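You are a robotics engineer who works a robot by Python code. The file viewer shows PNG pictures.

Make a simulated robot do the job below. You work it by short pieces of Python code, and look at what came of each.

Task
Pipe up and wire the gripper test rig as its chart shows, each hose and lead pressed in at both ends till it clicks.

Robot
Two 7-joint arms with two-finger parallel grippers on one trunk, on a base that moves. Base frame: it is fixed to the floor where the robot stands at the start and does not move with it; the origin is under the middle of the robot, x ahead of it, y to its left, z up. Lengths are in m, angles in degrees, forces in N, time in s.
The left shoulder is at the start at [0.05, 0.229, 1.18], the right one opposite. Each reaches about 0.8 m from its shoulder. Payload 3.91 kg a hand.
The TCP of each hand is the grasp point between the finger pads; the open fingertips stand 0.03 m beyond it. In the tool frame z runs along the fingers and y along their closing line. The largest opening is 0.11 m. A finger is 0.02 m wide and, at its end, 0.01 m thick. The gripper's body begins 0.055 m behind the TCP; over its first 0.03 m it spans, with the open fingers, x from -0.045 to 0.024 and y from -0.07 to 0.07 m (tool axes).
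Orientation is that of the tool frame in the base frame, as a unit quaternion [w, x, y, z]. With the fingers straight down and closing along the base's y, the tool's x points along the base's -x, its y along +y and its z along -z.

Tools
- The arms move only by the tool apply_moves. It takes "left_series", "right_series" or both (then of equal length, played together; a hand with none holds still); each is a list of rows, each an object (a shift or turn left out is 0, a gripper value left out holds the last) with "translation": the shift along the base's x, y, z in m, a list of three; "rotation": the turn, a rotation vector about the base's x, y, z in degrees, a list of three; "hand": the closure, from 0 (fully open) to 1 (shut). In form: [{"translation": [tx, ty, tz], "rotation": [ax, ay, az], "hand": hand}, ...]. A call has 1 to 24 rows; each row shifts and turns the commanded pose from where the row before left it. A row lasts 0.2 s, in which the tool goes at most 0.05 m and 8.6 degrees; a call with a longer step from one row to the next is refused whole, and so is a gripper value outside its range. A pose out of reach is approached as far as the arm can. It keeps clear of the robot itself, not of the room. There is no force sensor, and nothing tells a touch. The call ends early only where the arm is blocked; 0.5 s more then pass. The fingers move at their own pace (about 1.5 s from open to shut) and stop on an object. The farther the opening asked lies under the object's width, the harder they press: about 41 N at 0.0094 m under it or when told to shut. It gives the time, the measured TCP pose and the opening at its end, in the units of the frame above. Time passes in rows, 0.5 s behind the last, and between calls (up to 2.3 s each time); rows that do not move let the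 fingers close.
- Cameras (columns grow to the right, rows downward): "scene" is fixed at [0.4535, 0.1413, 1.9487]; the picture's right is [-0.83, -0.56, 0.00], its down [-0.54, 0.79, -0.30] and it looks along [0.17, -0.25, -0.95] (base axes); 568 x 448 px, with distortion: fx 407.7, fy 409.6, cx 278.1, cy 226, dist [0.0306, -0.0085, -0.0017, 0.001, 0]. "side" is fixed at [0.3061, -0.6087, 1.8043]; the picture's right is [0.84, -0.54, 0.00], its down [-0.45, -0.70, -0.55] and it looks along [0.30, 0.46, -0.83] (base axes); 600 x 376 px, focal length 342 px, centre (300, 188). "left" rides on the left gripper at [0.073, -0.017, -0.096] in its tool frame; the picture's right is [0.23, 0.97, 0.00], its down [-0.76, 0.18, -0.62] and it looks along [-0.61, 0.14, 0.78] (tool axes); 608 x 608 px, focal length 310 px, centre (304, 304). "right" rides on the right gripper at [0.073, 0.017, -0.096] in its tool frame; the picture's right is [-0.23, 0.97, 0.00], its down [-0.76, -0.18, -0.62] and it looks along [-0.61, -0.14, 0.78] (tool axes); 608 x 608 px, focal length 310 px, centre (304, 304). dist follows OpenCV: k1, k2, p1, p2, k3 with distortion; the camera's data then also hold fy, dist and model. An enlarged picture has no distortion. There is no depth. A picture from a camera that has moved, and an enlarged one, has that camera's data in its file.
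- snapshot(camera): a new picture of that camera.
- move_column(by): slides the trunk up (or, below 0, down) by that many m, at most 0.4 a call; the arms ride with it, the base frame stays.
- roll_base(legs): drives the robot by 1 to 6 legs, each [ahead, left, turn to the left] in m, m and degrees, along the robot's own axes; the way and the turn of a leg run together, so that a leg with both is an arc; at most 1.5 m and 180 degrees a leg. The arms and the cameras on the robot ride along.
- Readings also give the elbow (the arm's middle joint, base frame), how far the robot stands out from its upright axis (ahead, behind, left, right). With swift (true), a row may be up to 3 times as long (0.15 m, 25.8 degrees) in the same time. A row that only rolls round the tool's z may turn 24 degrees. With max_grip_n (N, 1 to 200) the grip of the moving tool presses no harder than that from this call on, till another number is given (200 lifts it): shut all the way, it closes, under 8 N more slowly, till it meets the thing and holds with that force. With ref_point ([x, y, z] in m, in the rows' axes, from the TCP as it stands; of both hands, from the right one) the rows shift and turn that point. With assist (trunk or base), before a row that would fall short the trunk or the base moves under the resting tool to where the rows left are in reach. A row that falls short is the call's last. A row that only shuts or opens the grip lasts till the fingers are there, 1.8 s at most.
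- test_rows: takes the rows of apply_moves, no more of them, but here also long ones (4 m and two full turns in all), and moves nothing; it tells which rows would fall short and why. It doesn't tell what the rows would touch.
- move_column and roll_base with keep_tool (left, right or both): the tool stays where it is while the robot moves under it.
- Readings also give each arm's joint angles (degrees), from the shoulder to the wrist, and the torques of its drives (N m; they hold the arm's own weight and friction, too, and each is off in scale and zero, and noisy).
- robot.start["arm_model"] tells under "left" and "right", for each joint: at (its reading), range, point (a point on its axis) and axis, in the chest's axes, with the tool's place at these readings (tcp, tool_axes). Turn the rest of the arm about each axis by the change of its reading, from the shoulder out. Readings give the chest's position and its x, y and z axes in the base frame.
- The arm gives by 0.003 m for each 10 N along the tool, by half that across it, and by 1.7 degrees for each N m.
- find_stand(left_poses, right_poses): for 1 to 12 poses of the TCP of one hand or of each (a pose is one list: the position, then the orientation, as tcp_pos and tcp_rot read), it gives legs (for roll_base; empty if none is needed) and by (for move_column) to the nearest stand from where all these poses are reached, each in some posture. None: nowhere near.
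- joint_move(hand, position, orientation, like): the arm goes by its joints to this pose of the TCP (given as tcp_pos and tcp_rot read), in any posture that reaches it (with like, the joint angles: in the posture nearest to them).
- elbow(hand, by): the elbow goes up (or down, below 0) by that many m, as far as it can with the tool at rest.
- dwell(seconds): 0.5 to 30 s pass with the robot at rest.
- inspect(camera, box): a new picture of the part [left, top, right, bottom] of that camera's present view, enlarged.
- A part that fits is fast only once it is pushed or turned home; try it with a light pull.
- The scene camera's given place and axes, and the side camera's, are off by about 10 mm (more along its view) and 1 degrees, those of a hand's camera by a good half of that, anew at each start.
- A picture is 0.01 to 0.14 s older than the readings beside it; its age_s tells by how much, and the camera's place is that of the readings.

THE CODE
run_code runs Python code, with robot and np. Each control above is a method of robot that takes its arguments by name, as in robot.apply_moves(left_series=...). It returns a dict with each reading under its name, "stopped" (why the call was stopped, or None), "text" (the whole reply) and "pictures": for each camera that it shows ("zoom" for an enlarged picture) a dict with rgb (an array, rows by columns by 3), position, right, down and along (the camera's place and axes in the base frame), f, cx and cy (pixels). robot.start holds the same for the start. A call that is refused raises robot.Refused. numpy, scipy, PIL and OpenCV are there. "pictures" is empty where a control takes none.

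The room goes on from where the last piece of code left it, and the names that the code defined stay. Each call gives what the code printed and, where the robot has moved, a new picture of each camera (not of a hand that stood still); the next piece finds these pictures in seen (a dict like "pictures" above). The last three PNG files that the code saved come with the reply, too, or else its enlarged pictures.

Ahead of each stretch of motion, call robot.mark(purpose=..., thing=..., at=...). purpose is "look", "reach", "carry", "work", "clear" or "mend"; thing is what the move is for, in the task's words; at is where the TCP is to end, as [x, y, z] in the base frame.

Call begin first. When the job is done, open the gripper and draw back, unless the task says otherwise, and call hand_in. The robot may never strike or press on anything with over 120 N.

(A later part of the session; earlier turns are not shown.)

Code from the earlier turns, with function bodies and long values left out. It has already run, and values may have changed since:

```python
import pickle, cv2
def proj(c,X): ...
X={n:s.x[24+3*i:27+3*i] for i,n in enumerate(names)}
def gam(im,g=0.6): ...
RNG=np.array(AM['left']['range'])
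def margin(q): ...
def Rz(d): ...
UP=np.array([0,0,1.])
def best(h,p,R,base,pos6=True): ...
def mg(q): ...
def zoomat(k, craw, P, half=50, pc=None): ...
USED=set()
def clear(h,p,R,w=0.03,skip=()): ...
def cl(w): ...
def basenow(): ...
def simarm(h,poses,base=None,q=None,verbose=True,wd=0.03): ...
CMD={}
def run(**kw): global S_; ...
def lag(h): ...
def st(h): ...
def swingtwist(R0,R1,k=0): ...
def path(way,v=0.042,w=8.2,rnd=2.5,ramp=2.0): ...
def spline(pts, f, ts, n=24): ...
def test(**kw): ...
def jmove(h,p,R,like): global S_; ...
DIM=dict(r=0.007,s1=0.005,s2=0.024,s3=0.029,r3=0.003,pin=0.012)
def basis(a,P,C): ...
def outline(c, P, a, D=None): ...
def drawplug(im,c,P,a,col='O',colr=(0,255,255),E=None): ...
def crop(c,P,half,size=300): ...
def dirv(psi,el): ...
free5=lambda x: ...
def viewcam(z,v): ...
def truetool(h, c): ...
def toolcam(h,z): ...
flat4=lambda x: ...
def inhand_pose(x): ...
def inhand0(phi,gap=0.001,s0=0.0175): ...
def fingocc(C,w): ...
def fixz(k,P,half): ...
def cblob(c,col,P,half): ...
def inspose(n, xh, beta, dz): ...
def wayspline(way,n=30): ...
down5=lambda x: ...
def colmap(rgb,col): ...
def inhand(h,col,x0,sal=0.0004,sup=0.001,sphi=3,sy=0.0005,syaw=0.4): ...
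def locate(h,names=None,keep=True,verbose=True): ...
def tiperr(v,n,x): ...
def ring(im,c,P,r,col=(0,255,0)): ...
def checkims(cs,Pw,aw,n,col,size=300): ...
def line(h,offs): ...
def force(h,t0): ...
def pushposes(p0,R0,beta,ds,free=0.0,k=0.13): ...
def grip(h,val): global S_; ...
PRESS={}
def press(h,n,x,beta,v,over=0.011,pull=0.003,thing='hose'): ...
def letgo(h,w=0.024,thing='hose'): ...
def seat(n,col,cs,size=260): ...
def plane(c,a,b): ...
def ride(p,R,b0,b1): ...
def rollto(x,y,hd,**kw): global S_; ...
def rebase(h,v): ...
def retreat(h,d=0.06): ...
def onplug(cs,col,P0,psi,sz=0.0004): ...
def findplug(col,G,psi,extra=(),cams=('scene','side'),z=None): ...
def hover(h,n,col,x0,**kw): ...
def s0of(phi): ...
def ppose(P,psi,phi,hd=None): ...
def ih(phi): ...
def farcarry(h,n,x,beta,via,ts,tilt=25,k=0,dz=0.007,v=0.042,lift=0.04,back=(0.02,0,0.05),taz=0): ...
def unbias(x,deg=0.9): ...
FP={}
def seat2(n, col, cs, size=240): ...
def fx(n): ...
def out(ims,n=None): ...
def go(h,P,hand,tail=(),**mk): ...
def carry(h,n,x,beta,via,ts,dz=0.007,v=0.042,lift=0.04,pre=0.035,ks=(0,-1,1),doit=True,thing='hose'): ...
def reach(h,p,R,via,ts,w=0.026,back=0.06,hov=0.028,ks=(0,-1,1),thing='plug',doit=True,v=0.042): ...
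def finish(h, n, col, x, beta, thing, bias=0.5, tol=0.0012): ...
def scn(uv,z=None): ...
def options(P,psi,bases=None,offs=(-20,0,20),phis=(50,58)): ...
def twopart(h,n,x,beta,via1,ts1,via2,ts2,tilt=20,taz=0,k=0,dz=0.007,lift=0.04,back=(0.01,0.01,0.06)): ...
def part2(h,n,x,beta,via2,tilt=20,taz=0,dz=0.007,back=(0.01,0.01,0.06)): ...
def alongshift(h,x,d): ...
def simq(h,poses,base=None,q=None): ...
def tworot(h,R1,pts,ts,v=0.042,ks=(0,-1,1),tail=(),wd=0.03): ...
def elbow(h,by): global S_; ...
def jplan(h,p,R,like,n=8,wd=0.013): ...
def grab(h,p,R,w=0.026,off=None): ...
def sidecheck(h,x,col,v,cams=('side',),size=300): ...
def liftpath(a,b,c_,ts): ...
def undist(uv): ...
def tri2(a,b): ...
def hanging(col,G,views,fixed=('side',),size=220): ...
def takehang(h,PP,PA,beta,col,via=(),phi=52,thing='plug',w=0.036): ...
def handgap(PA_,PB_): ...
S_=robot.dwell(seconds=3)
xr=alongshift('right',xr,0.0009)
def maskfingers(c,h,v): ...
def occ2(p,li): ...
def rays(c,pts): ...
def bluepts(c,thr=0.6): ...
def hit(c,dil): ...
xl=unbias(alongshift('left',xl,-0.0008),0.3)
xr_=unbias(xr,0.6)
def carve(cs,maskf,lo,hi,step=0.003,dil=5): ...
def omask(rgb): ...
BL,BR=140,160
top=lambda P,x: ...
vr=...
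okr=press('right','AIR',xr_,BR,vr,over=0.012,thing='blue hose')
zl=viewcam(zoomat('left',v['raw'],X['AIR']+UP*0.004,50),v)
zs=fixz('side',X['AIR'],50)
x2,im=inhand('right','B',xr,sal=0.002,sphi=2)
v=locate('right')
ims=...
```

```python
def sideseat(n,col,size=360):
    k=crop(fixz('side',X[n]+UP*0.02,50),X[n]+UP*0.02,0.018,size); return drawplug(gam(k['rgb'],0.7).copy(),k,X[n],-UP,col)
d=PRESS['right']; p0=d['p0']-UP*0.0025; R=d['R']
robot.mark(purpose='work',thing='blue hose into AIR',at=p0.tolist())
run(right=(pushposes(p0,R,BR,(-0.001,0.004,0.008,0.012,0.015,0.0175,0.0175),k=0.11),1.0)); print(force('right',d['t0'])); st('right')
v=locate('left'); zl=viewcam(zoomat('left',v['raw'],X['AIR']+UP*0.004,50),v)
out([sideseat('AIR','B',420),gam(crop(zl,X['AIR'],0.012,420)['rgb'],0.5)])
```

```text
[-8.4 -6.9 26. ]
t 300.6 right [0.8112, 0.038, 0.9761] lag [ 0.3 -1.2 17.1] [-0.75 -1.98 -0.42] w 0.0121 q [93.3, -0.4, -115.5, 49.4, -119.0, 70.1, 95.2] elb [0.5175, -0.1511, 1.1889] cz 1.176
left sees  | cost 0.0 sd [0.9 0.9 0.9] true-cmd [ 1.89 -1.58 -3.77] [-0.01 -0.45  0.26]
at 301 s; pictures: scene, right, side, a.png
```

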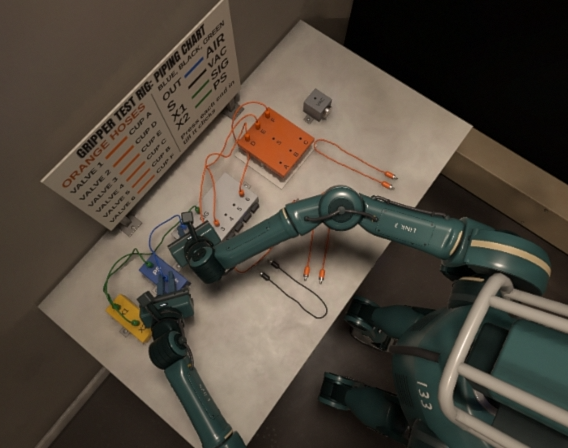

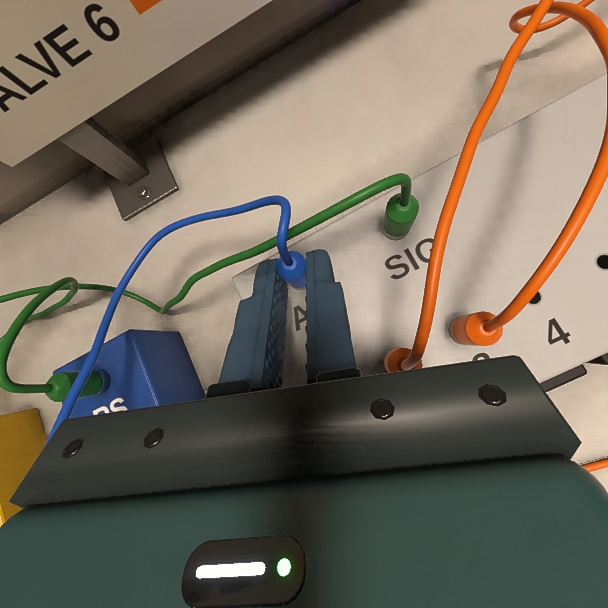

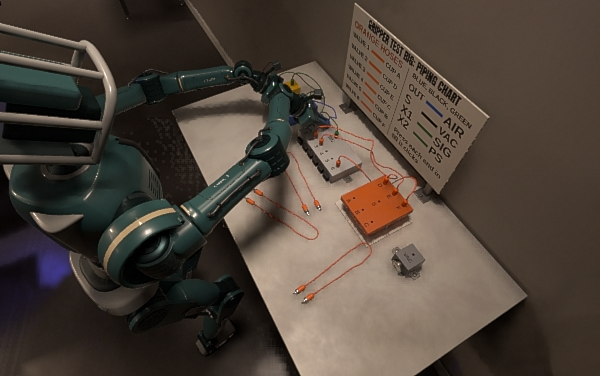

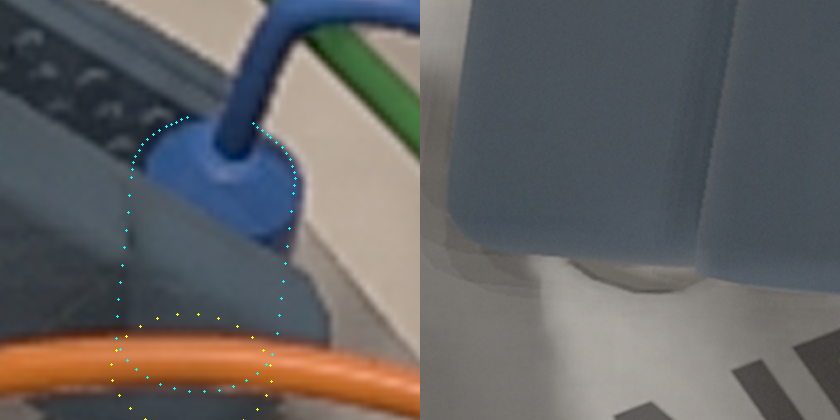

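```python
d['p0']=p0
robot.mark(purpose='work',thing='light pull on the blue hose at AIR',at=(p0+UP*0.003).tolist())
run(right=(pushposes(p0,R,BR,(0.011,0.004,-0.001,-0.0035,-0.0035,-0.0035,-0.0035),k=0.11),1.0)); print(force('right',d['t0']),force('left',PRESS['left']['t0'])); st('right'); st('left')
v=locate('left'); zl=viewcam(zoomat('left',v['raw'],X['AIR']+UP*0.004,50),v); tiperr(v,'OUT',xl)
out([sideseat('AIR','B',420),gam(crop(zl,X['AIR'],0.012,420)['rgb'],0.5)])
```

```text
[-4.8 -3.2 -6.5] [ 3.5 -1.8 -2.1]
t 302.1 right [0.8113, 0.0387, 0.9779] lag [ 0.4 -0.5 -2.1] [-0.19  0.48 -0.05] w 0.0121 q [94.9, -0.1, -117.5, 51.1, -117.2, 69.4, 95.9] elb [0.5154, -0.1494, 1.1952] cz 1.1768
t 302.1 left [0.7704, 0.1678, 0.9783] lag [ 1.2 -2.1 -2.6] [-0.06  0.04 -0.03] w 0.0124 q [67.3, 22.6, -64.4, 63.6, -95.2, 42.3, -25.4] elb [0.366, 0.3717, 1.0715] cz 1.1768
left sees  | cost 0.0 sd [0.9 0.9 0.9] true-cmd [ 1.52 -1.82 -1.89] [-0.08  0.09 -0.03]
 tip-port mm [  0.52  -2.2  -10.71] lean deg [ 0.16 -0.3 ]
at 302 s; pictures: scene, side, a.png
```

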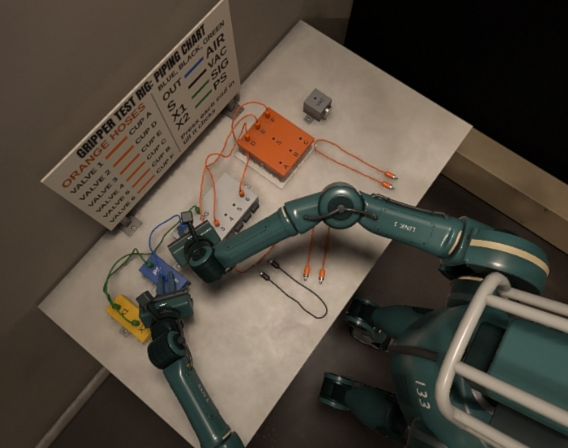

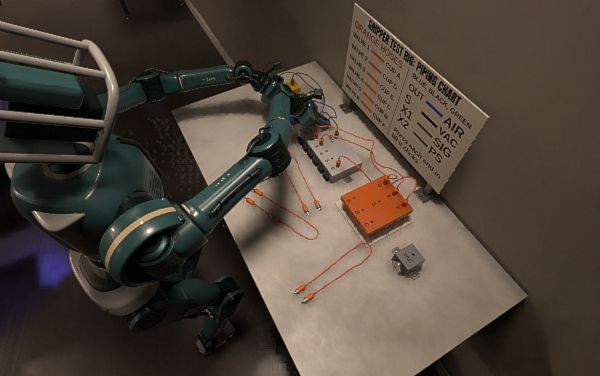

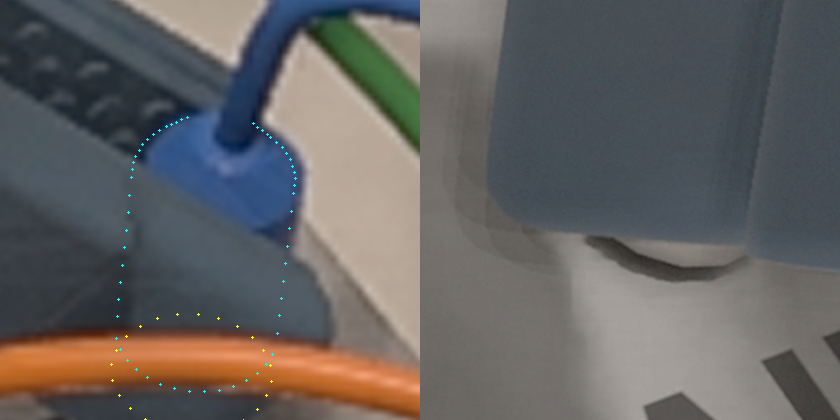

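```python
robot.mark(purpose='work',thing='ease off the pull on the blue hose',at=p0.tolist())
dl=PRESS['left']
run(right=([(p0-UP*0.0002,R)]*2,1.0),left=([(dl['p0']-UP*0.0002,dl['R'])]*2,1.0)); print(force('right',d['t0']),force('left',dl['t0'])); st('right'); st('left')
v=locate('left'); zl=viewcam(zoomat('left',v['raw'],X['AIR']+UP*0.004,50),v); tiperr(v,'OUT',xl)
out([sideseat('AIR','B',420),gam(crop(zl,X['AIR'],0.012,420)['rgb'],0.5)])
```

```text
[-4.3 -3.1  0.3] [-1.2 -0.7  2.7]
t 302.6 right [0.8111, 0.0386, 0.9779] lag [ 0.2 -0.6  1.6] [ 0.12 -0.06  0.03] w 0.0121 q [94.7, -0.2, -117.6, 51.0, -117.5, 69.2, 96.2] elb [0.5154, -0.1494, 1.1952] cz 1.1781
t 302.6 left [0.7703, 0.1679, 0.9782] lag [ 1.1 -2.   0.5] [-0.3  -0.31 -0.01] w 0.0124 q [67.1, 22.5, -64.2, 63.3, -95.0, 42.1, -26.0] elb [0.3632, 0.3688, 1.0725] cz 1.1781
left sees  | cost 0.0 sd [0.9 0.9 0.9] true-cmd [ 1.96 -1.45  0.82] [-0.36 -0.38 -0.03]
 tip-port mm [  1.13  -1.88 -11.15] lean deg [ 0.38 -0.36]
at 303 s; pictures: scene, side, a.png
```

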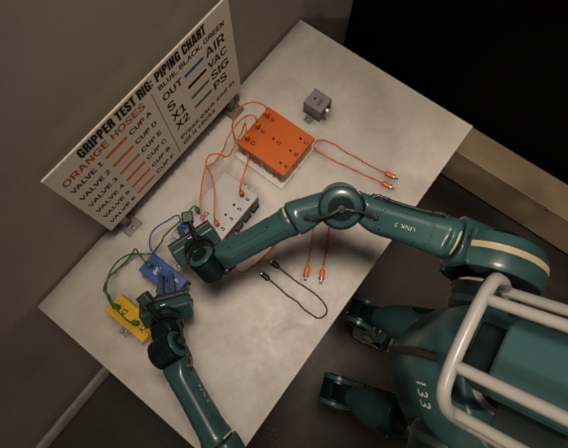

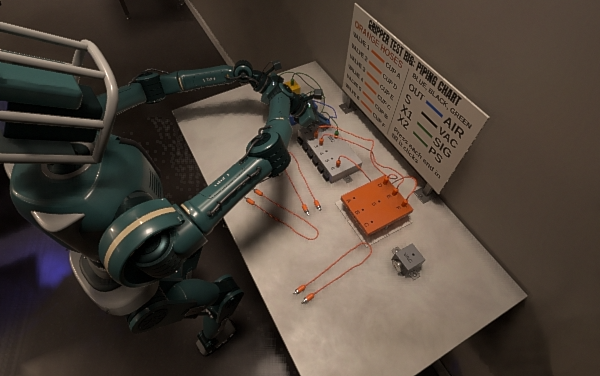

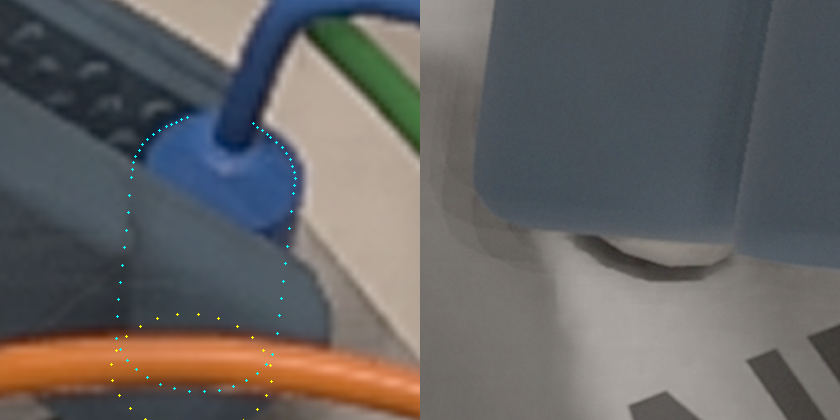

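```python
robot.mark(purpose='mend',thing='lift the blue plug clear of AIR',at=(p0+UP*0.019).tolist())
pc=p0+np.array([0.0002,-0.0004,0])
run(right=(pushposes(pc,R,BR,(-0.004,-0.010,-0.016,-0.019),k=0.0),1.0)); st('right')
t0=np.array(S_['right_joint torques'])
vr=locate('right'); e,Pw,aw=tiperr(vr,'AIR',xr_)
v=locate('left'); zl=viewcam(zoomat('left',v['raw'],X['AIR']+UP*0.012,50),v)
out(checkims([zl,fixz('side',X['AIR'],50)],Pw,aw,'AIR','B',size=420))
```

```text
t 303.7 right [0.8126, 0.0379, 0.9957] lag [ 1.5 -0.9  0.2] [-0.   -0.15 -0.  ] w 0.0121 q [96.6, 0.4, -116.6, 52.0, -116.4, 70.5, 95.0] elb [0.5149, -0.1551, 1.2028] cz 1.1779
right sees 5 | cost 1.1 sd [0.77 0.41 0.83] true-cmd [-0.44  0.38  0.46] [ 0.16 -0.04  0.03]
 tip-port mm [ 0.18 -0.06  7.62] lean deg [0.04 0.16]
left sees AIR | cost 0.1 sd [0.5  0.57 0.79] true-cmd [ 1.39 -0.61  0.04] [-0.19 -0.18 -0.06]
at 304 s; pictures: scene, right, side, a.png
```

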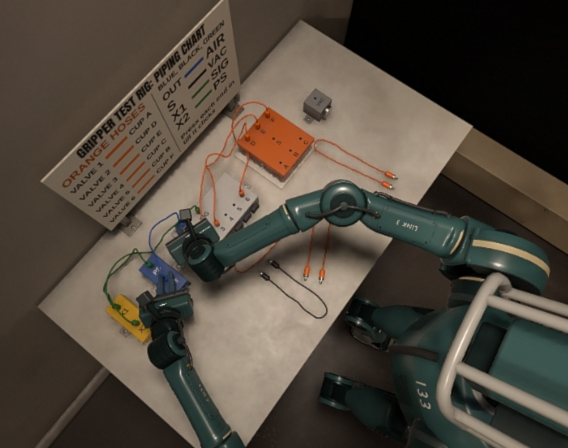

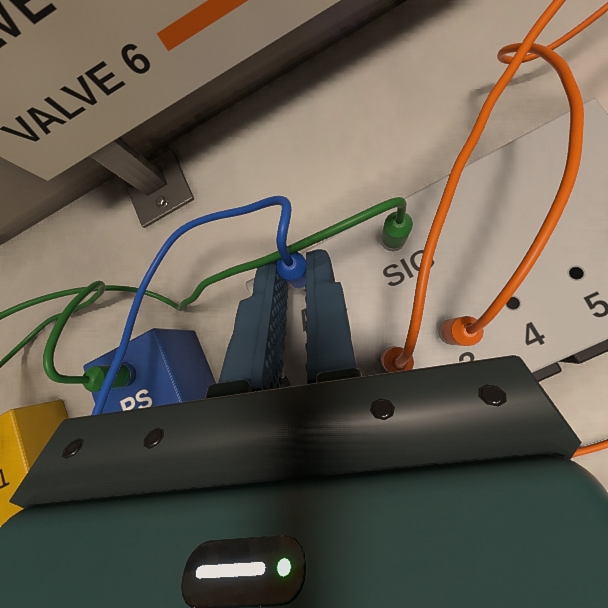

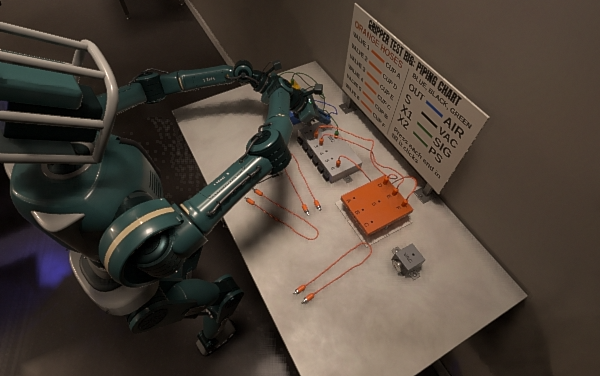

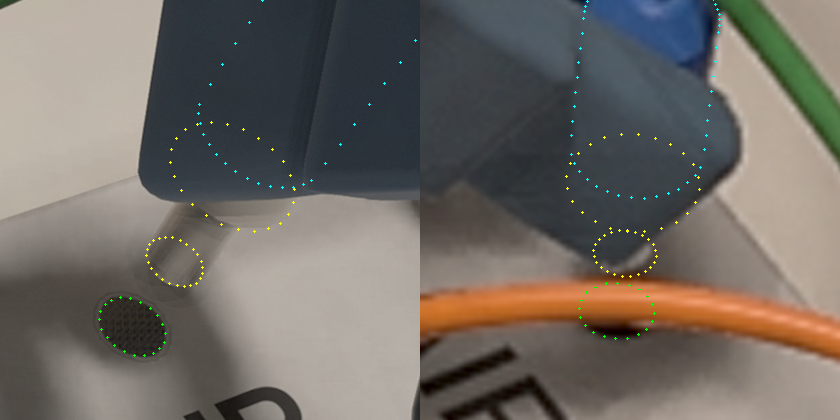

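```python
def topcrop(n,k='side'): return crop(fixz(k,X[n]+UP*0.02,50 if k=='side' else 47),X[n]+UP*0.02,0.018,360)
def rise(n,a,b):
    # how far the plug's top moved between two crops of one fixed camera, mm upward
    u,v=proj(a,X[n]+UP*0.026).round().astype(int); f=lambda c:cv2.GaussianBlur(c['rgb'].astype(np.float32),(0,0),2)
    T=f(a)[max(0,v-55):v+45,u-55:u+55]; m=cv2.matchTemplate(f(b),T,cv2.TM_CCOEFF_NORMED); _,sc,_,(i,j)=cv2.minMaxLoc(m)
    dpx=np.array([i-(u-55),j-max(0,v-55)]); g=proj(a,X[n]+UP*0.027)-proj(a,X[n]+UP*0.026); return round(float(dpx@g/(g@g)),2),dpx,round(sc,2)
p,R=CMD['right']; H=e[2]+DIM['pin']; p0=p-e*[1,1,0]-UP*H; print(p0)
robot.mark(purpose='work',thing='blue hose into AIR',at=p0.tolist())
ds=[-H+0.0005]+list(np.arange(-H+0.003,0.014,0.0038))+[0.015,0.015]
run(right=(pushposes(p0,R,BR,ds,k=0.11),1.0)); print('pressed',force('right',t0),lag('right')); cA=topcrop('AIR')
run(right=(pushposes(p0,R,BR,(0.009,0.002,-0.002,-0.0035,-0.0035),k=0.11),1.0)); print('pulled',force('right',t0),lag('right')); cB=topcrop('AIR')
print(rise('AIR',cA,cB)); PRESS['right'].update(p0=p0,R=R,t0=t0)
v=locate('left'); zl=viewcam(zoomat('left',v['raw'],X['AIR']+UP*0.004,50),v)
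out([drawplug(gam(k['rgb'],0.7).copy(),k,X['AIR'],-UP,'B') for k in(cA,cB)]+[gam(crop(zl,X['AIR'],0.012,360)['rgb'],0.5)])
```

```text
[0.811  0.0389 0.9764]
pressed [ 0.6 -0.7 21.6] (array([ 0.5, -1.6, 15.5]), array([-0.24, -1.91,  0.01]))
pulled [ 0.2 -1.5 -6.7] (array([ 0.8, -1.4, -2.7]), array([-0.  ,  0.6 ,  0.15]))
(0.41, array([ 0, -3]), 0.99)
left sees  | cost 0.0 sd [0.9 0.9 0.9] true-cmd [ 1.5  -0.44 -0.17] [-0.18 -0.15 -0.18]
at 307 s; pictures: scene, right, side, a.png
```

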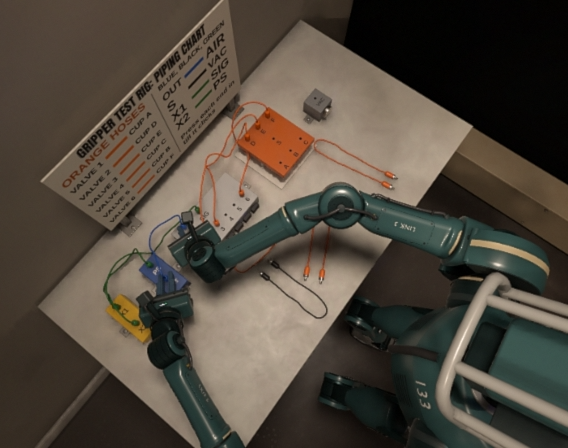

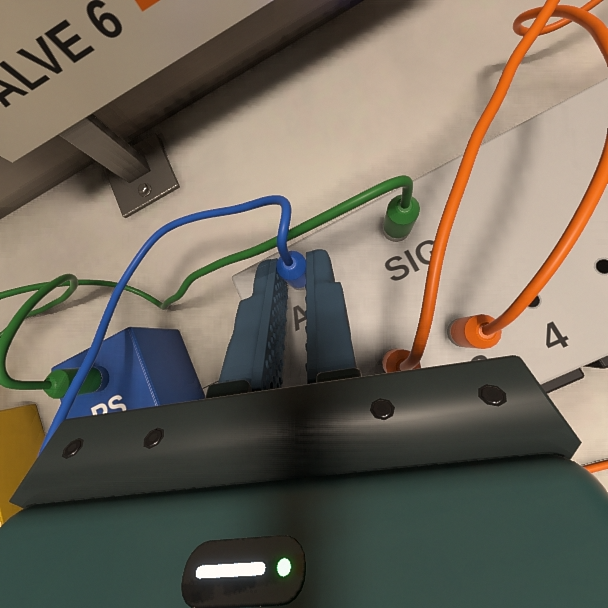

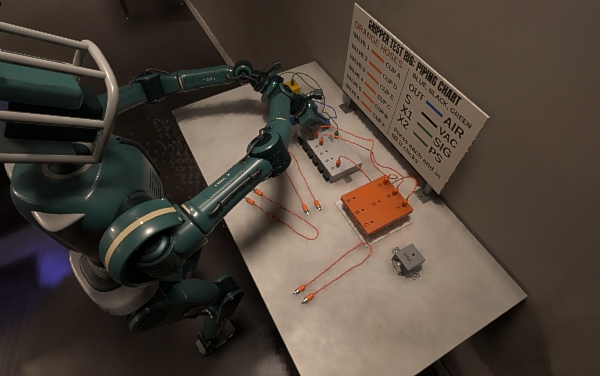

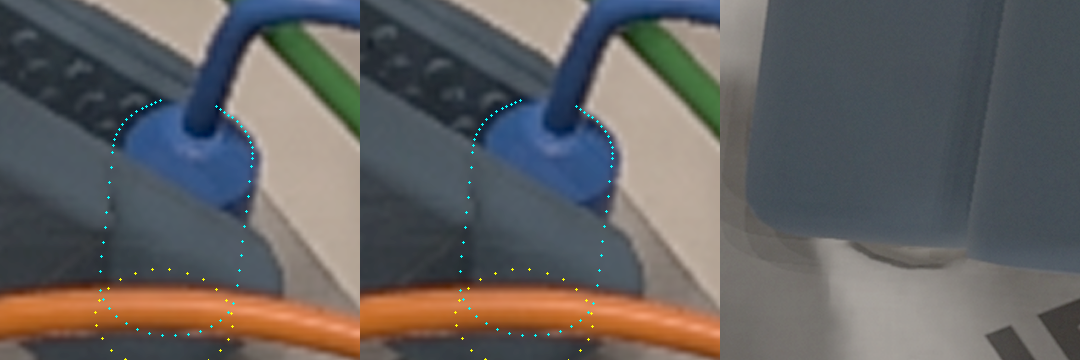

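```python
robot.mark(purpose='work',thing='light pull on the blue hose at AIR',at=(p0+UP*0.0055).tolist())
run(right=(pushposes(p0,R,BR,(-0.0055,-0.0055,-0.0055),k=0.11),1.0)); print('pulled',force('right',t0),lag('right')); cB=topcrop('AIR')
print(rise('AIR',cA,cB))
v=locate('left'); zl=viewcam(zoomat('left',v['raw'],X['AIR']+UP*0.004,50),v)
out([drawplug(gam(k['rgb'],0.7).copy(),k,X['AIR'],-UP,'B') for k in(cA,cB)]+[gam(crop(zl,X['AIR'],0.012,360)['rgb'],0.5)])
```

```text
pulled [-0.2 -1.4 -8.6] (array([ 1.2, -2.1, -1.7]), array([-0.09,  0.67,  0.11]))
(3.67, array([  5, -26]), 0.99)
left sees  | cost 0.0 sd [0.9 0.9 0.9] true-cmd [ 1.56 -0.41 -0.18] [-0.17 -0.13 -0.18]
at 308 s; pictures: scene, right, side, a.png
```

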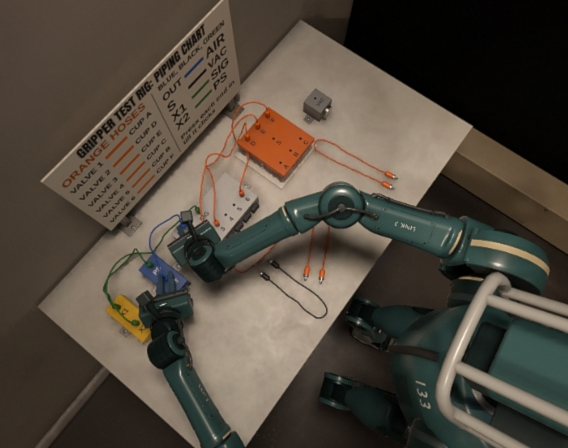

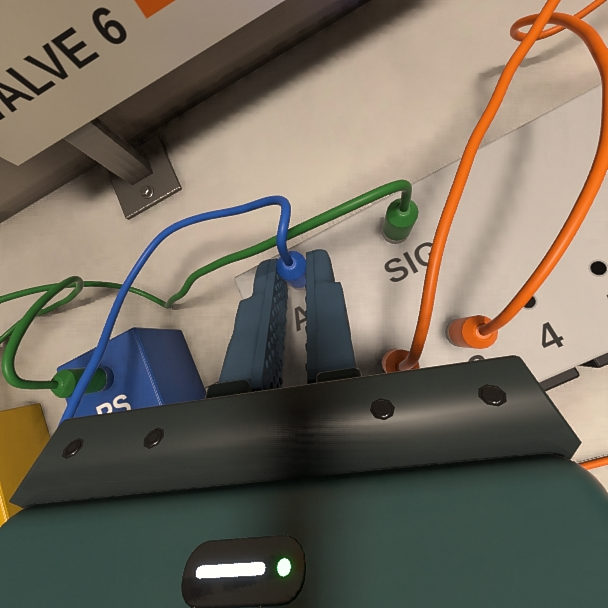

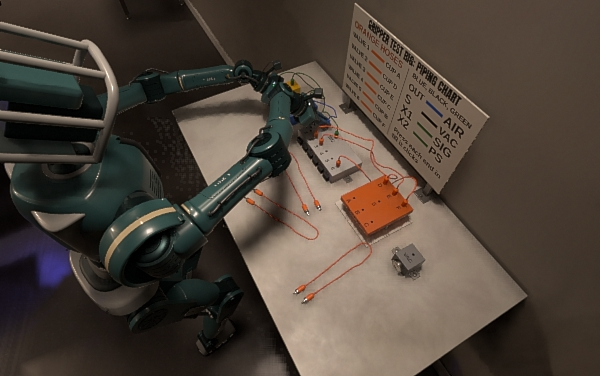

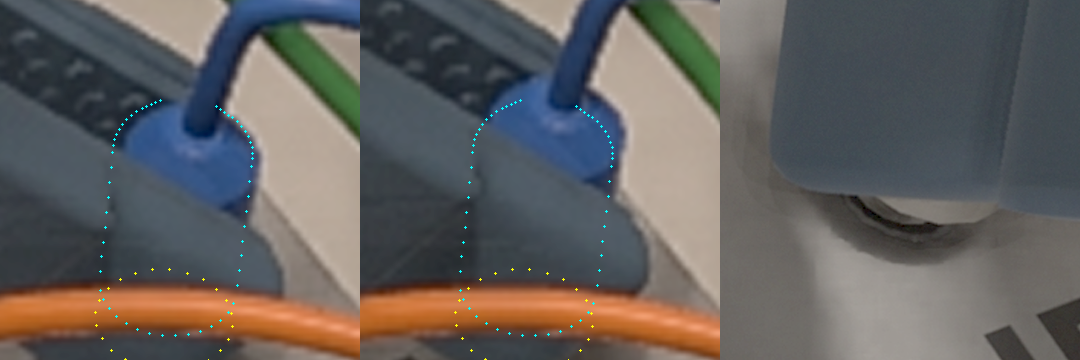

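```python
robot.mark(purpose='mend',thing='lift the blue plug clear of AIR and press it home afresh',at=p0.tolist())
run(right=(pushposes(p0,R,BR,(-0.010,-0.016,-0.019,-0.019),k=0.0),1.0)); t0=np.array(S_['right_joint torques'])
robot.mark(purpose='work',thing='blue hose into AIR',at=p0.tolist())
ds=list(np.arange(-0.016,0.013,0.0038))+[0.014,0.014]
run(right=(pushposes(p0,R,BR,ds,k=0.11),1.0)); print('pressed',force('right',t0),lag('right')); cA2=topcrop('AIR'); print(rise('AIR',cA,cA2))
run(right=(pushposes(p0,R,BR,(0.008,0.002,-0.0015,-0.0028),k=0.11),1.0)); print('pulled',force('right',t0),lag('right')); cB=topcrop('AIR')
print(rise('AIR',cA2,cB)); PRESS['right'].update(p0=p0,R=R,t0=t0)
v=locate('left'); zl=viewcam(zoomat('left',v['raw'],X['AIR']+UP*0.004,50),v)
out([drawplug(gam(k['rgb'],0.7).copy(),k,X['AIR'],-UP,'B') for k in(cA2,cB)]+[gam(crop(zl,X['AIR'],0.012,360)['rgb'],0.5)])
```

```text
pressed [ 1.1 -1.4 19.9] (array([ 0.1, -0.9, 13.1]), array([-0.6 , -1.89, -0.28]))
(0.11, array([-2, -1]), 0.99)
pulled [ 2.2 -0.5 -5.3] (array([ 0.3, -0.9, -3.4]), array([-0.07,  0.38, -0.11]))
(0.15, array([ 1, -1]), 0.99)
left sees  | cost 0.0 sd [0.9 0.9 0.9] true-cmd [ 1.41 -0.4  -0.16] [-0.17 -0.19 -0.15]
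at 312 s; pictures: scene, right, side, a.png
```

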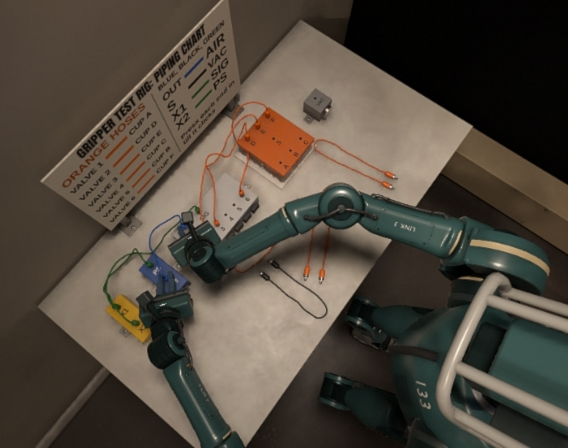

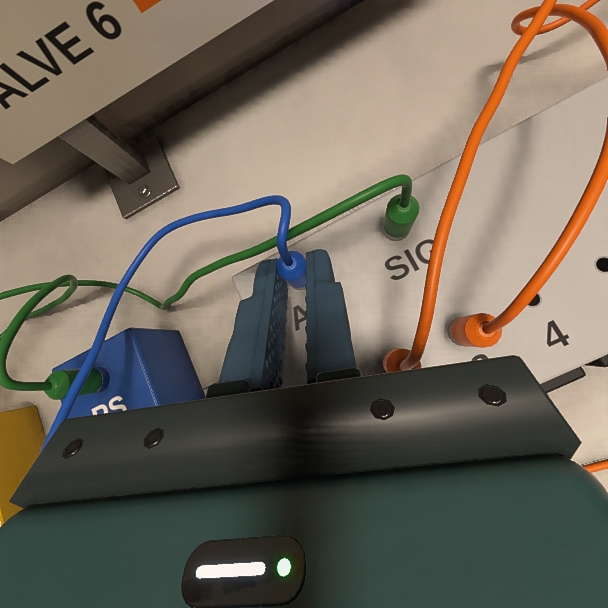

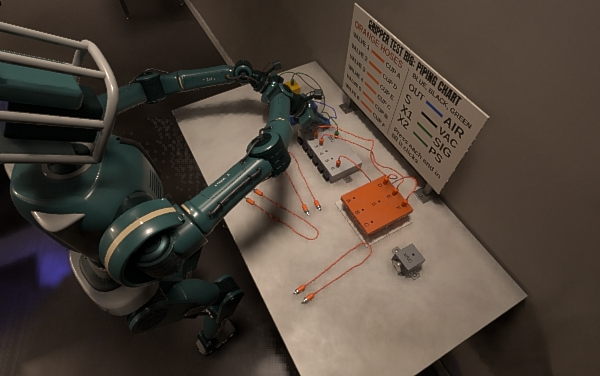

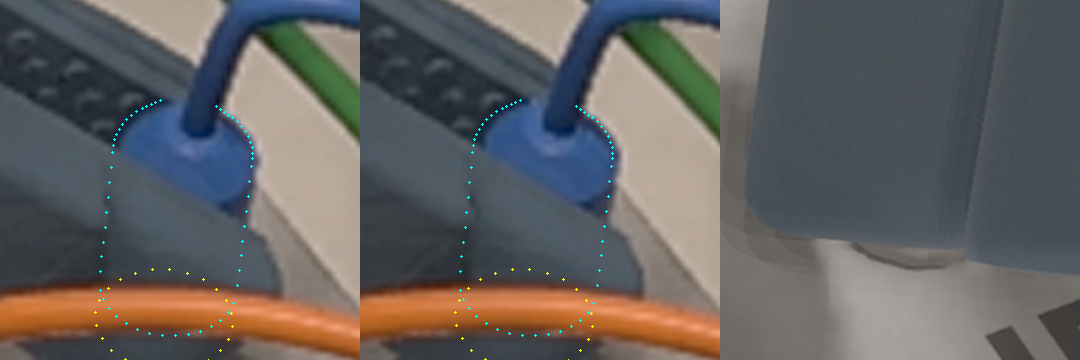

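```python
ims=[]
for k in ('Kb','Ka'):
    print(k,FP[k][:2])
    P_,psi_,im=findplug('K',FP[k][0],FP[k][1],cams=('scene',)); ims+=im; FP[k+'2']=(P_,psi_)
options(*FP['Kb2'],offs=(-10,0,10),phis=(50,))
options(*FP['Ka2'],offs=(-10,0,10),phis=(50,))
for n in('S','VAC'):
    print(n,[(b,mg(best('right',*inspose(n,ih(50),b,0),basenow()))) for b in (180,190,200,210,220)])
    print([(b,min(d for k,(nn,d) in clear('right',*inspose(n,ih(50),b,0),0.024).items() if k!='fing')) for b in (180,190,200,210,220)])
out(ims)
```

```text
Kb (array([ 0.6046, -0.0283,  0.9054]), np.float64(-1.8771785357043664))
K [ 0.6053 -0.0272  0.9052] heading -4.7 [27] 0.53
Ka (array([0.6068, 0.0119, 0.9053]), np.float64(0.3161812434012017))
K [0.6077 0.0126 0.9053] heading -5.9 [39] 1.23
left [ 0.12 -0.02 11.9   1.18] -10/50:27(38) +0/50:25(38) +10/50:23(38)
right [ 0.12 -0.02 11.9   1.18] -10/50:25(38) +0/50:23(38) +10/50:20(38)
left [ 0.12 -0.02 11.9   1.18] -10/50:27(38) +0/50:28(38) +10/50:28(38)
right [ 0.12 -0.02 11.9   1.18] -10/50:26(38) +0/50:28(38) +10/50:27(38)
S [(180, ' 25'), (190, ' 33'), (200, ' 45'), (210, ' 51'), (220, ' 58')]
[(180, 35), (190, 35), (200, 35), (210, 35), (220, 35)]
VAC [(180, ' 48'), (190, ' 56'), (200, ' 63'), (210, ' 67'), (220, ' 59')]
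[(180, 62), (190, 60), (200, 58), (210, 58), (220, 58)]
at 312 s; pictures: a.png
```

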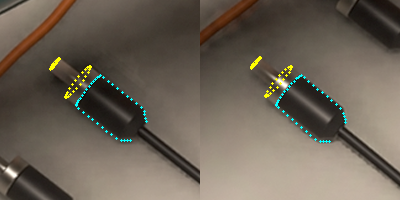

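```python
for b in [(0.125,-0.165,-4,1.177),(0.125,-0.22,-8,1.177),(0.125,-0.165,-12,1.177),(0.125,-0.28,-4,1.177)]:
    print(b,'L S',[(be,mg(best('left',*inspose('S',ih(50),be,0),b))) for be in (130,145,160,175)],'R VAC',[(be,mg(best('right',*inspose('VAC',ih(50),be,0),b))) for be in (180,195,210)])
pk,Rk=ppose(FP['Kb'][0],FP['Kb'][1],50,FP['Kb'][1]+8); pa,Ra=ppose(FP['Ka'][0],FP['Ka'][1],50,FP['Ka'][1]-5)
print(pk,pa, clear('right',pk,Rk,0.026))
for k in (0,-1,1):
    f=swingtwist(CMD['right'][1],Rk,k)
    if abs(f.tau)<330:
        P=path(spline([CMD['right'][0],CMD['right'][0]-CMD['right'][1][:,2]*0.06,[0.68,-0.01,1.10],pk+UP*0.07,pk+UP*0.03],f,[0,0,0.5,1,1])); Q,E,j=simq('right',P); print('R',round(f.tau),len(P),j,None if Q is None else (np.round(Q[-1]),margin(Q).min().round(),E[:,2].min().round(2)))
    f=swingtwist(CMD['left'][1],Ra,k)
    if abs(f.tau)<330:
        P=path(spline([CMD['left'][0],CMD['left'][0]-CMD['left'][1][:,2]*0.06,[0.66,0.14,1.08],pa+UP*0.07,pa+UP*0.03],f,[0,0,0.5,1,1])); Q,E,j=simq('left',P); print('L',round(f.tau),len(P),j,None if Q is None else (np.round(Q[-1]),margin(Q).min().round(),E[:,2].min().round(2)))
print(RNG)
```

```text
(0.125, -0.165, -4, 1.177) L S [(130, ' 32'), (145, ' 30'), (160, ' 24'), (175, ' 17')] R VAC [(180, ' 28'), (195, ' 48'), (210, ' 62')]
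(0.125, -0.22, -8, 1.177) L S [(130, ' 48'), (145, ' 37'), (160, ' 31'), (175, ' 31')] R VAC [(180, ' 28'), (195, ' 41'), (210, ' 62')]
(0.125, -0.165, -12, 1.177) L S [(130, ' 46'), (145, ' 35'), (160, ' 32'), (175, ' 28')] R VAC [(180, ' 33'), (195, ' 52'), (210, ' 63')]
(0.125, -0.28, -4, 1.177) L S [(130, ' 51'), (145, ' 41'), (160, ' 31'), (175, ' 30')] R VAC [(180, ' 24'), (195, ' 31'), (210, ' 54')]
[ 0.5742 -0.0292  0.9288] [0.5763 0.0129 0.9288] {'fing': ('table', 1), 'body': ('table', 57), 'cam': ('table', 38), 'wrist': ('table', 81)}
R 160 24 2 (array([ 108.,   25., -124.,  126.,   48.,  -74.,  119.]), np.float64(0.0), np.float64(0.93))
L 155 23 0 (array([  94.,    9., -108.,  109., -133.,   72.,  -84.]), np.float64(31.0), np.float64(1.07))
R -200 32 0 (array([ 103.,   28., -119.,  126., -134.,   78.,  -65.]), np.float64(17.0), np.float64(1.19))
L -205 32 1 (array([ 102.,    6., -115.,  109.,   50.,  -65.,  102.]), np.float64(0.0), np.float64(0.97))
[[ -66.  170.]
 [ -23.  147.]
 [-147.  147.]
 [   2.  144.]
 [-164.  164.]
 [-115.  115.]
 [-172.  172.]]
at 312 s; pictures: none, as the robot has not moved
```

```python
def letgo2(hs,w=0.024,thing='hose'):
    a={}
    for h in hs:
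        d=PRESS[h]; p,R=d['p0']-UP*0.001,d['R']; a[h]=([(p,R)]*4,[1.0,cl(w),cl(w),cl(w)]); USED.add(d['n'])
    robot.mark(purpose='clear',thing=thing,at=(p-R[:,2]*0.06).tolist()); run(**a)
def both(PL_,hl,PR_,hr,gap=0.02,tails=None,**mk):
    g=handgap(PL_,PR_); print('handgap',g)
    if g<gap: raise RuntimeError('hands too close')
    if not test(left=list(PL_),right=list(PR_)): raise RuntimeError('not in reach')
    if mk: robot.mark(**mk)
    if not run(left=(PL_,hl),right=(PR_,hr)): raise RuntimeError('stopped')
    st('left'); st('right')
letgo2(('left','right'),thing='blue hose at OUT and AIR')
PRk=reach('right',pk,Rk,[(0.67,-0.01,1.11)],[0.45],back=0.07,ks=(-1,),doit=False)
pL,RL=CMD['left']; PLr=path([CMD['left'],(pL-RL[:,2]*0.08,RL)],v=0.03)
both(PLr,cl(0.026),PRk,cl(0.026),purpose='reach',thing='first plug of the black hose',at=pk.tolist())
vl=locate('left'); ims=[]
for n in('OUT','AIR'):
    cs=[viewcam(zoomat('left',vl['raw'],X[n]+UP*0.012,50),vl)]+fx(n); ims+=seat2(n,'B',cs)
out(ims,3)
```

```text
tau -200 score 32 right 33 rows; min margin [48. 23. 25. 18. 26. 32. 75.] end [ 100.   27. -122.  124. -138.   76.  -63.] {'fing': ('table', 1, 32), 'body': ('plug2', 31, 0), 'cam': ('table', 38, 32), 'wrist': ('plugOUT', 76, 0)}
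elbow low [ 0.5151 -0.1538  1.1873]
handgap 0.039
test: every row is in reach
t 320.3 left [0.7202, 0.2119, 1.0229] lag [ 1.2 -0.1  0.1] [-0.12 -0.1   0.03] w 0.0264 q [67.7, 35.9, -62.8, 80.7, -95.1, 46.6, -18.3] elb [0.3236, 0.4278, 1.0873] cz 1.1775
t 320.3 right [0.5747, -0.0282, 0.9568] lag [0.5 1.  0. ] [-0.03  0.08 -0.03] w 0.0253 q [114.1, 21.2, -130.7, 125.7, -130.5, 68.4, -56.3] elb [0.5086, -0.2745, 1.2856] cz 1.1775
left sees 1 5 | cost 0.4 sd [0.33 0.44 0.72] true-cmd [-0.56  0.93  0.47] [-0.04  0.04  0.  ]
seat OUT [ 0.2  -0.05 -0.1 ] [16, 23, 30] 1.49
seat AIR [ 0.79 -0.74 -0.71] [52, 41, 42] 1.94
at 320 s; pictures: scene, right, left, side, a.png
```

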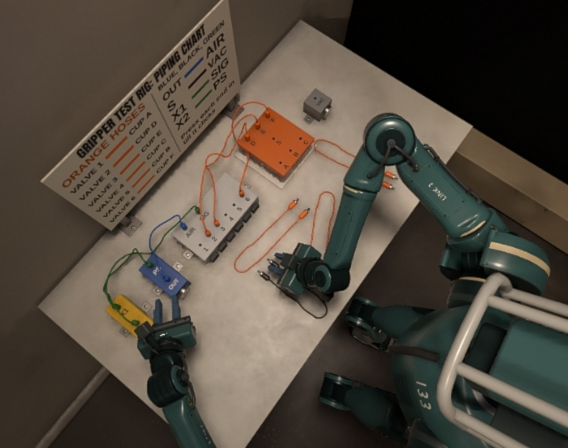

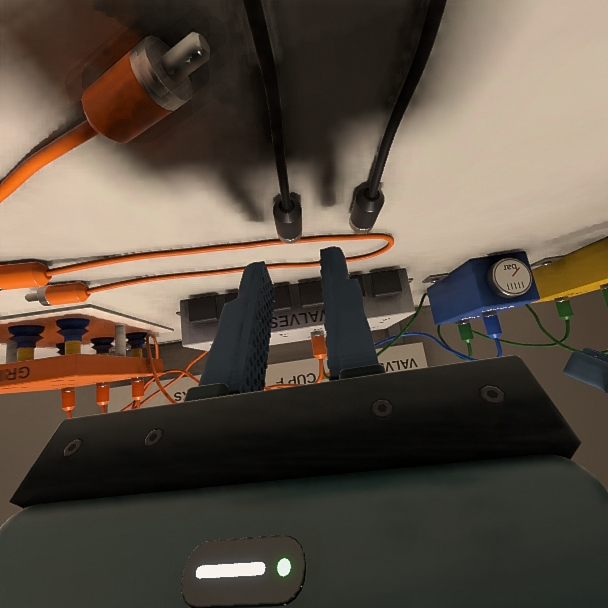

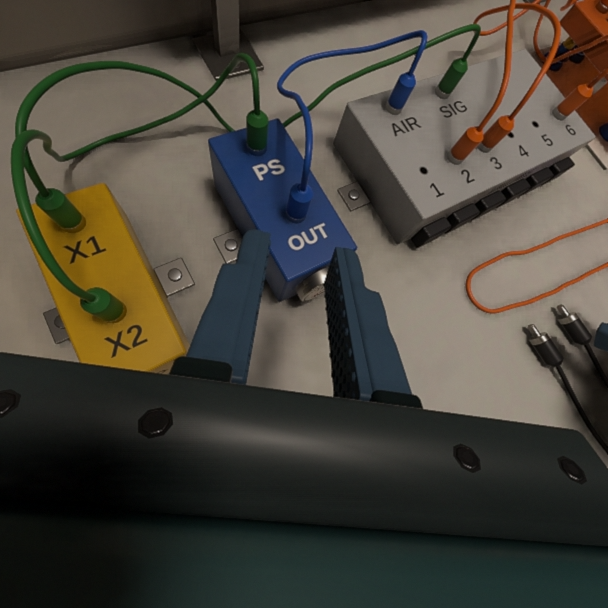

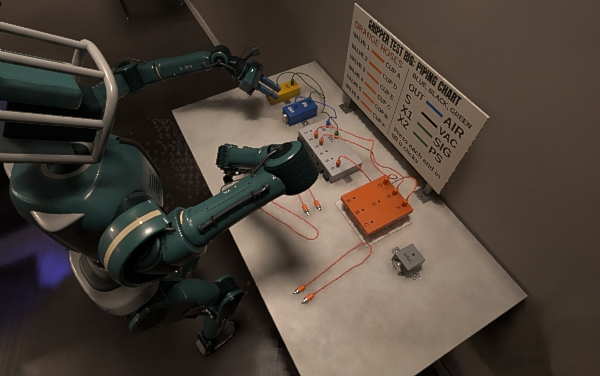

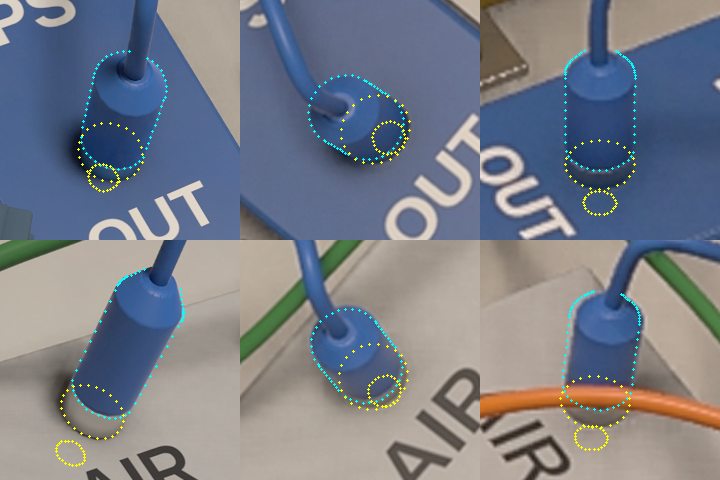

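```python
vr=locate('right'); ims=[]
for n in ('OUT','PS','X1','X2','6','D','E','F'):
    z=zoomat('right',vr['raw'],X[n]+UP*0.012,50)
    if z is None: continue
    k=crop(viewcam(z,vr),X[n]+UP*0.012,0.024,300); im=gam(k['rgb'],0.6)[::-1,::-1].copy(); cv2.putText(im,n,(5,25),0,0.8,(0,255,0),2); ims.append(im)
zr=viewcam(zoomat('right',vr['raw'],FP['Kb'][0],50),vr)
P_,psi_,im=findplug('K',FP['Kb'][0],FP['Kb'][1],extra=[zr],cams=())
ims+=[cv2.resize(i,(300,300)) for i in im]
out(ims,5)
```

```text
right sees  | cost 0.0 sd [0.9 0.9 0.9] true-cmd [-0.4  -0.22  1.55] [-0.04 -0.11 -0.19]
K [ 0.6073 -0.0286  0.9068] heading -3.5 [41] 1.23
at 320 s; pictures: a.png
```

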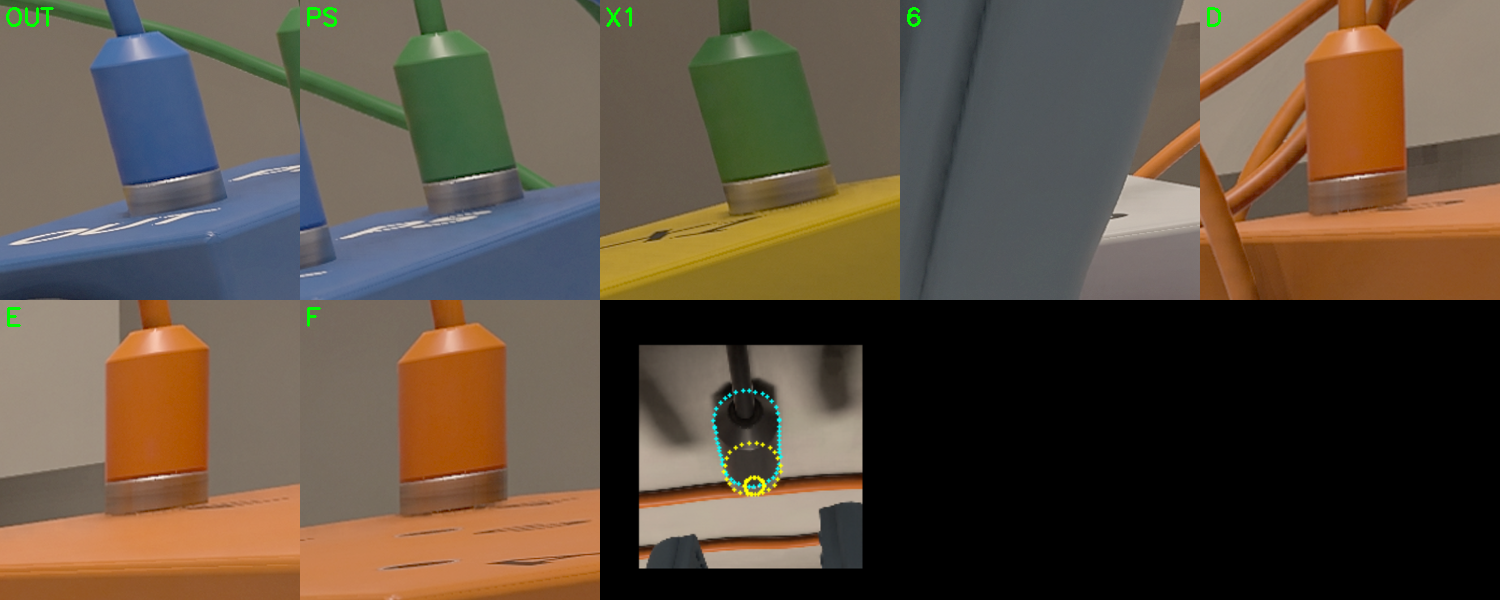

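```python
grab('right',pk,Rk)
xr,im=inhand('right','K',ih(50),sphi=3)
out([im])
```

```text
right sees  | cost 0.0 sd [0.9 0.9 0.9] true-cmd [-0.4  -0.22  1.55] [-0.04 -0.11 -0.19]
t 322.5 right [0.5744, -0.0294, 0.929] lag [ 0.2 -0.2  0.2] [-0.05 -0.07 -0.28] w 0.0122 q [108.5, 21.5, -130.6, 124.3, -135.5, 70.3, -55.3] elb [0.5124, -0.2725, 1.2552] cz 1.175
inhand phi 57.2 yaw -1.2  tip shift mm along -0.20 up 3.28 y 0.45 [12] 1.48
at 323 s; pictures: scene, right, side, a.png
```

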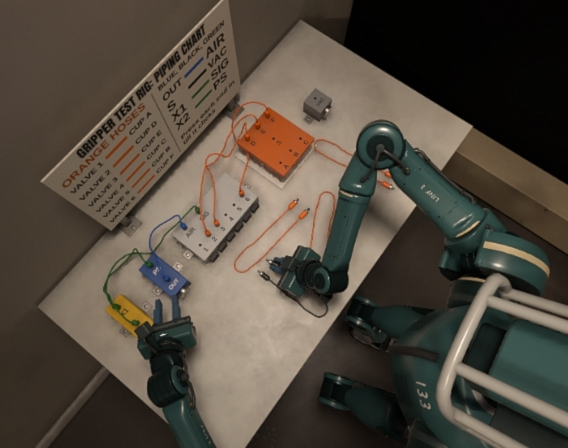

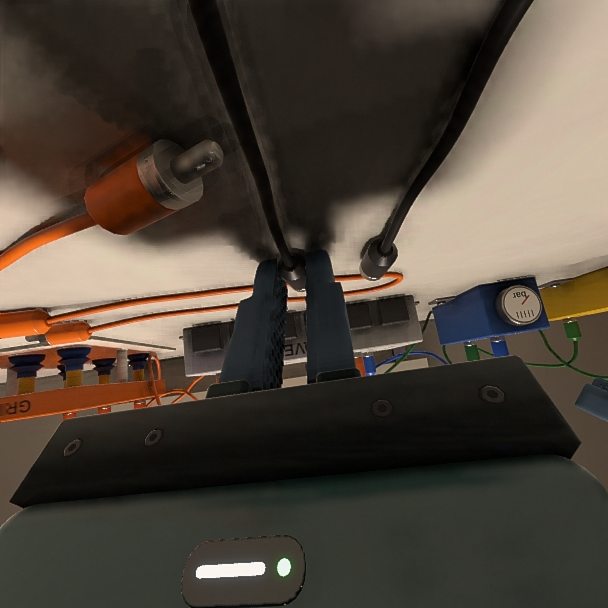

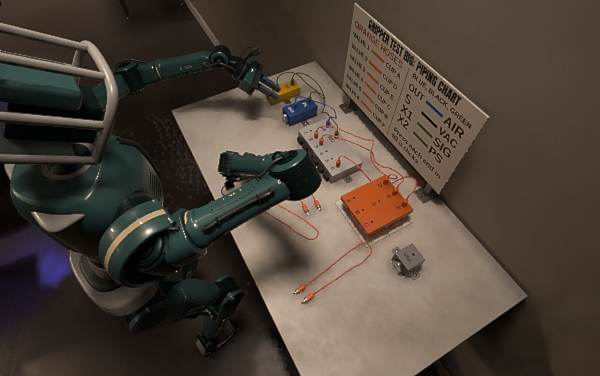

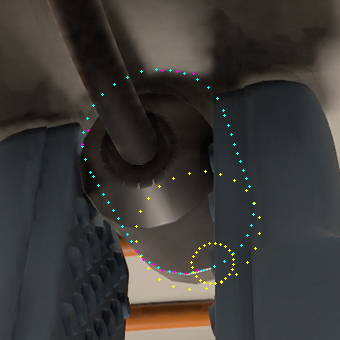

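```python
p,R=CMD['right']; Rside=Rz(8)@R
PRt=path(wayspline([CMD['right'],(p+UP*0.04,R),(np.array([0.56,-0.10,1.0]),Rz(4)@R),(np.array([0.545,-0.17,1.01]),Rside)]),v=0.03); simarm('right',PRt,wd=0.013)
PLf=tworot('left',Ra,[np.array([0.64,0.16,1.07]),pa+np.array([0,0.02,0.10]),pa+UP*0.06],[0.5,1,1],ks=(0,),wd=0.026)
both(PLf,cl(0.026),PRt,1.0,purpose='reach',thing='second plug of the black hose',at=pa.tolist())
vl=locate('left')
try:
    zl=viewcam(zoomat('left',vl['raw'],FP['Ka'][0],60),vl); ims=[cv2.resize(gam(zl['rgb'],0.7),(340,340))]
except Exception as e: print(e); ims=[]
xr,im=inhand('right','K',ih(50),sphi=3); out(ims+[im])
```

```text
no ik at 6 9
tau 155 score 22 left 22 rows; min margin [68. 33. 41. 30. 36. 43. 84.] end [  99.   10. -106.  110. -128.   72.  -86.] {'fing': ('plugOUT', 52, 0), 'body': ('plugX2', 89, 0), 'cam': ('table', 98, 21), 'wrist': ('plugX2', 139, 0)}
elbow low [0.3259 0.4297 1.0849]
handgap 0.083
test: right hand would fall short: row 8, 9 (row 8: joint 4 at its end (1 is at the shoulder); short by 0.021 m and 1.0 degrees; the last pose is in reach with the trunk moved by -0.1 m; with assist the robot looks for a place from which the rows are in reach)
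Traceback (most recent call last):
  File "code147", line 4, in <module>
    both(PLf,cl(0.026),PRt,1.0,purpose='reach',thing='second plug of the black hose',at=pa.tolist())
    ~~~~^^^^^^^^^^^^^^^^^^^^^^^^^^^^^^^^^^^^^^^^^^^^^^^^^^^^^^^^^^^^^^^^^^^^^^^^^^^^^^^^^^^^^^^^^^^^
  File "code144", line 9, in both
    if not test(left=list(PL_),right=list(PR_)): raise RuntimeError('not in reach')
                                                 ^^^^^^^^^^^^^^^^^^^^^^^^^^^^^^^^^^
RuntimeError: not in reach
at 323 s; pictures: scene, side
```

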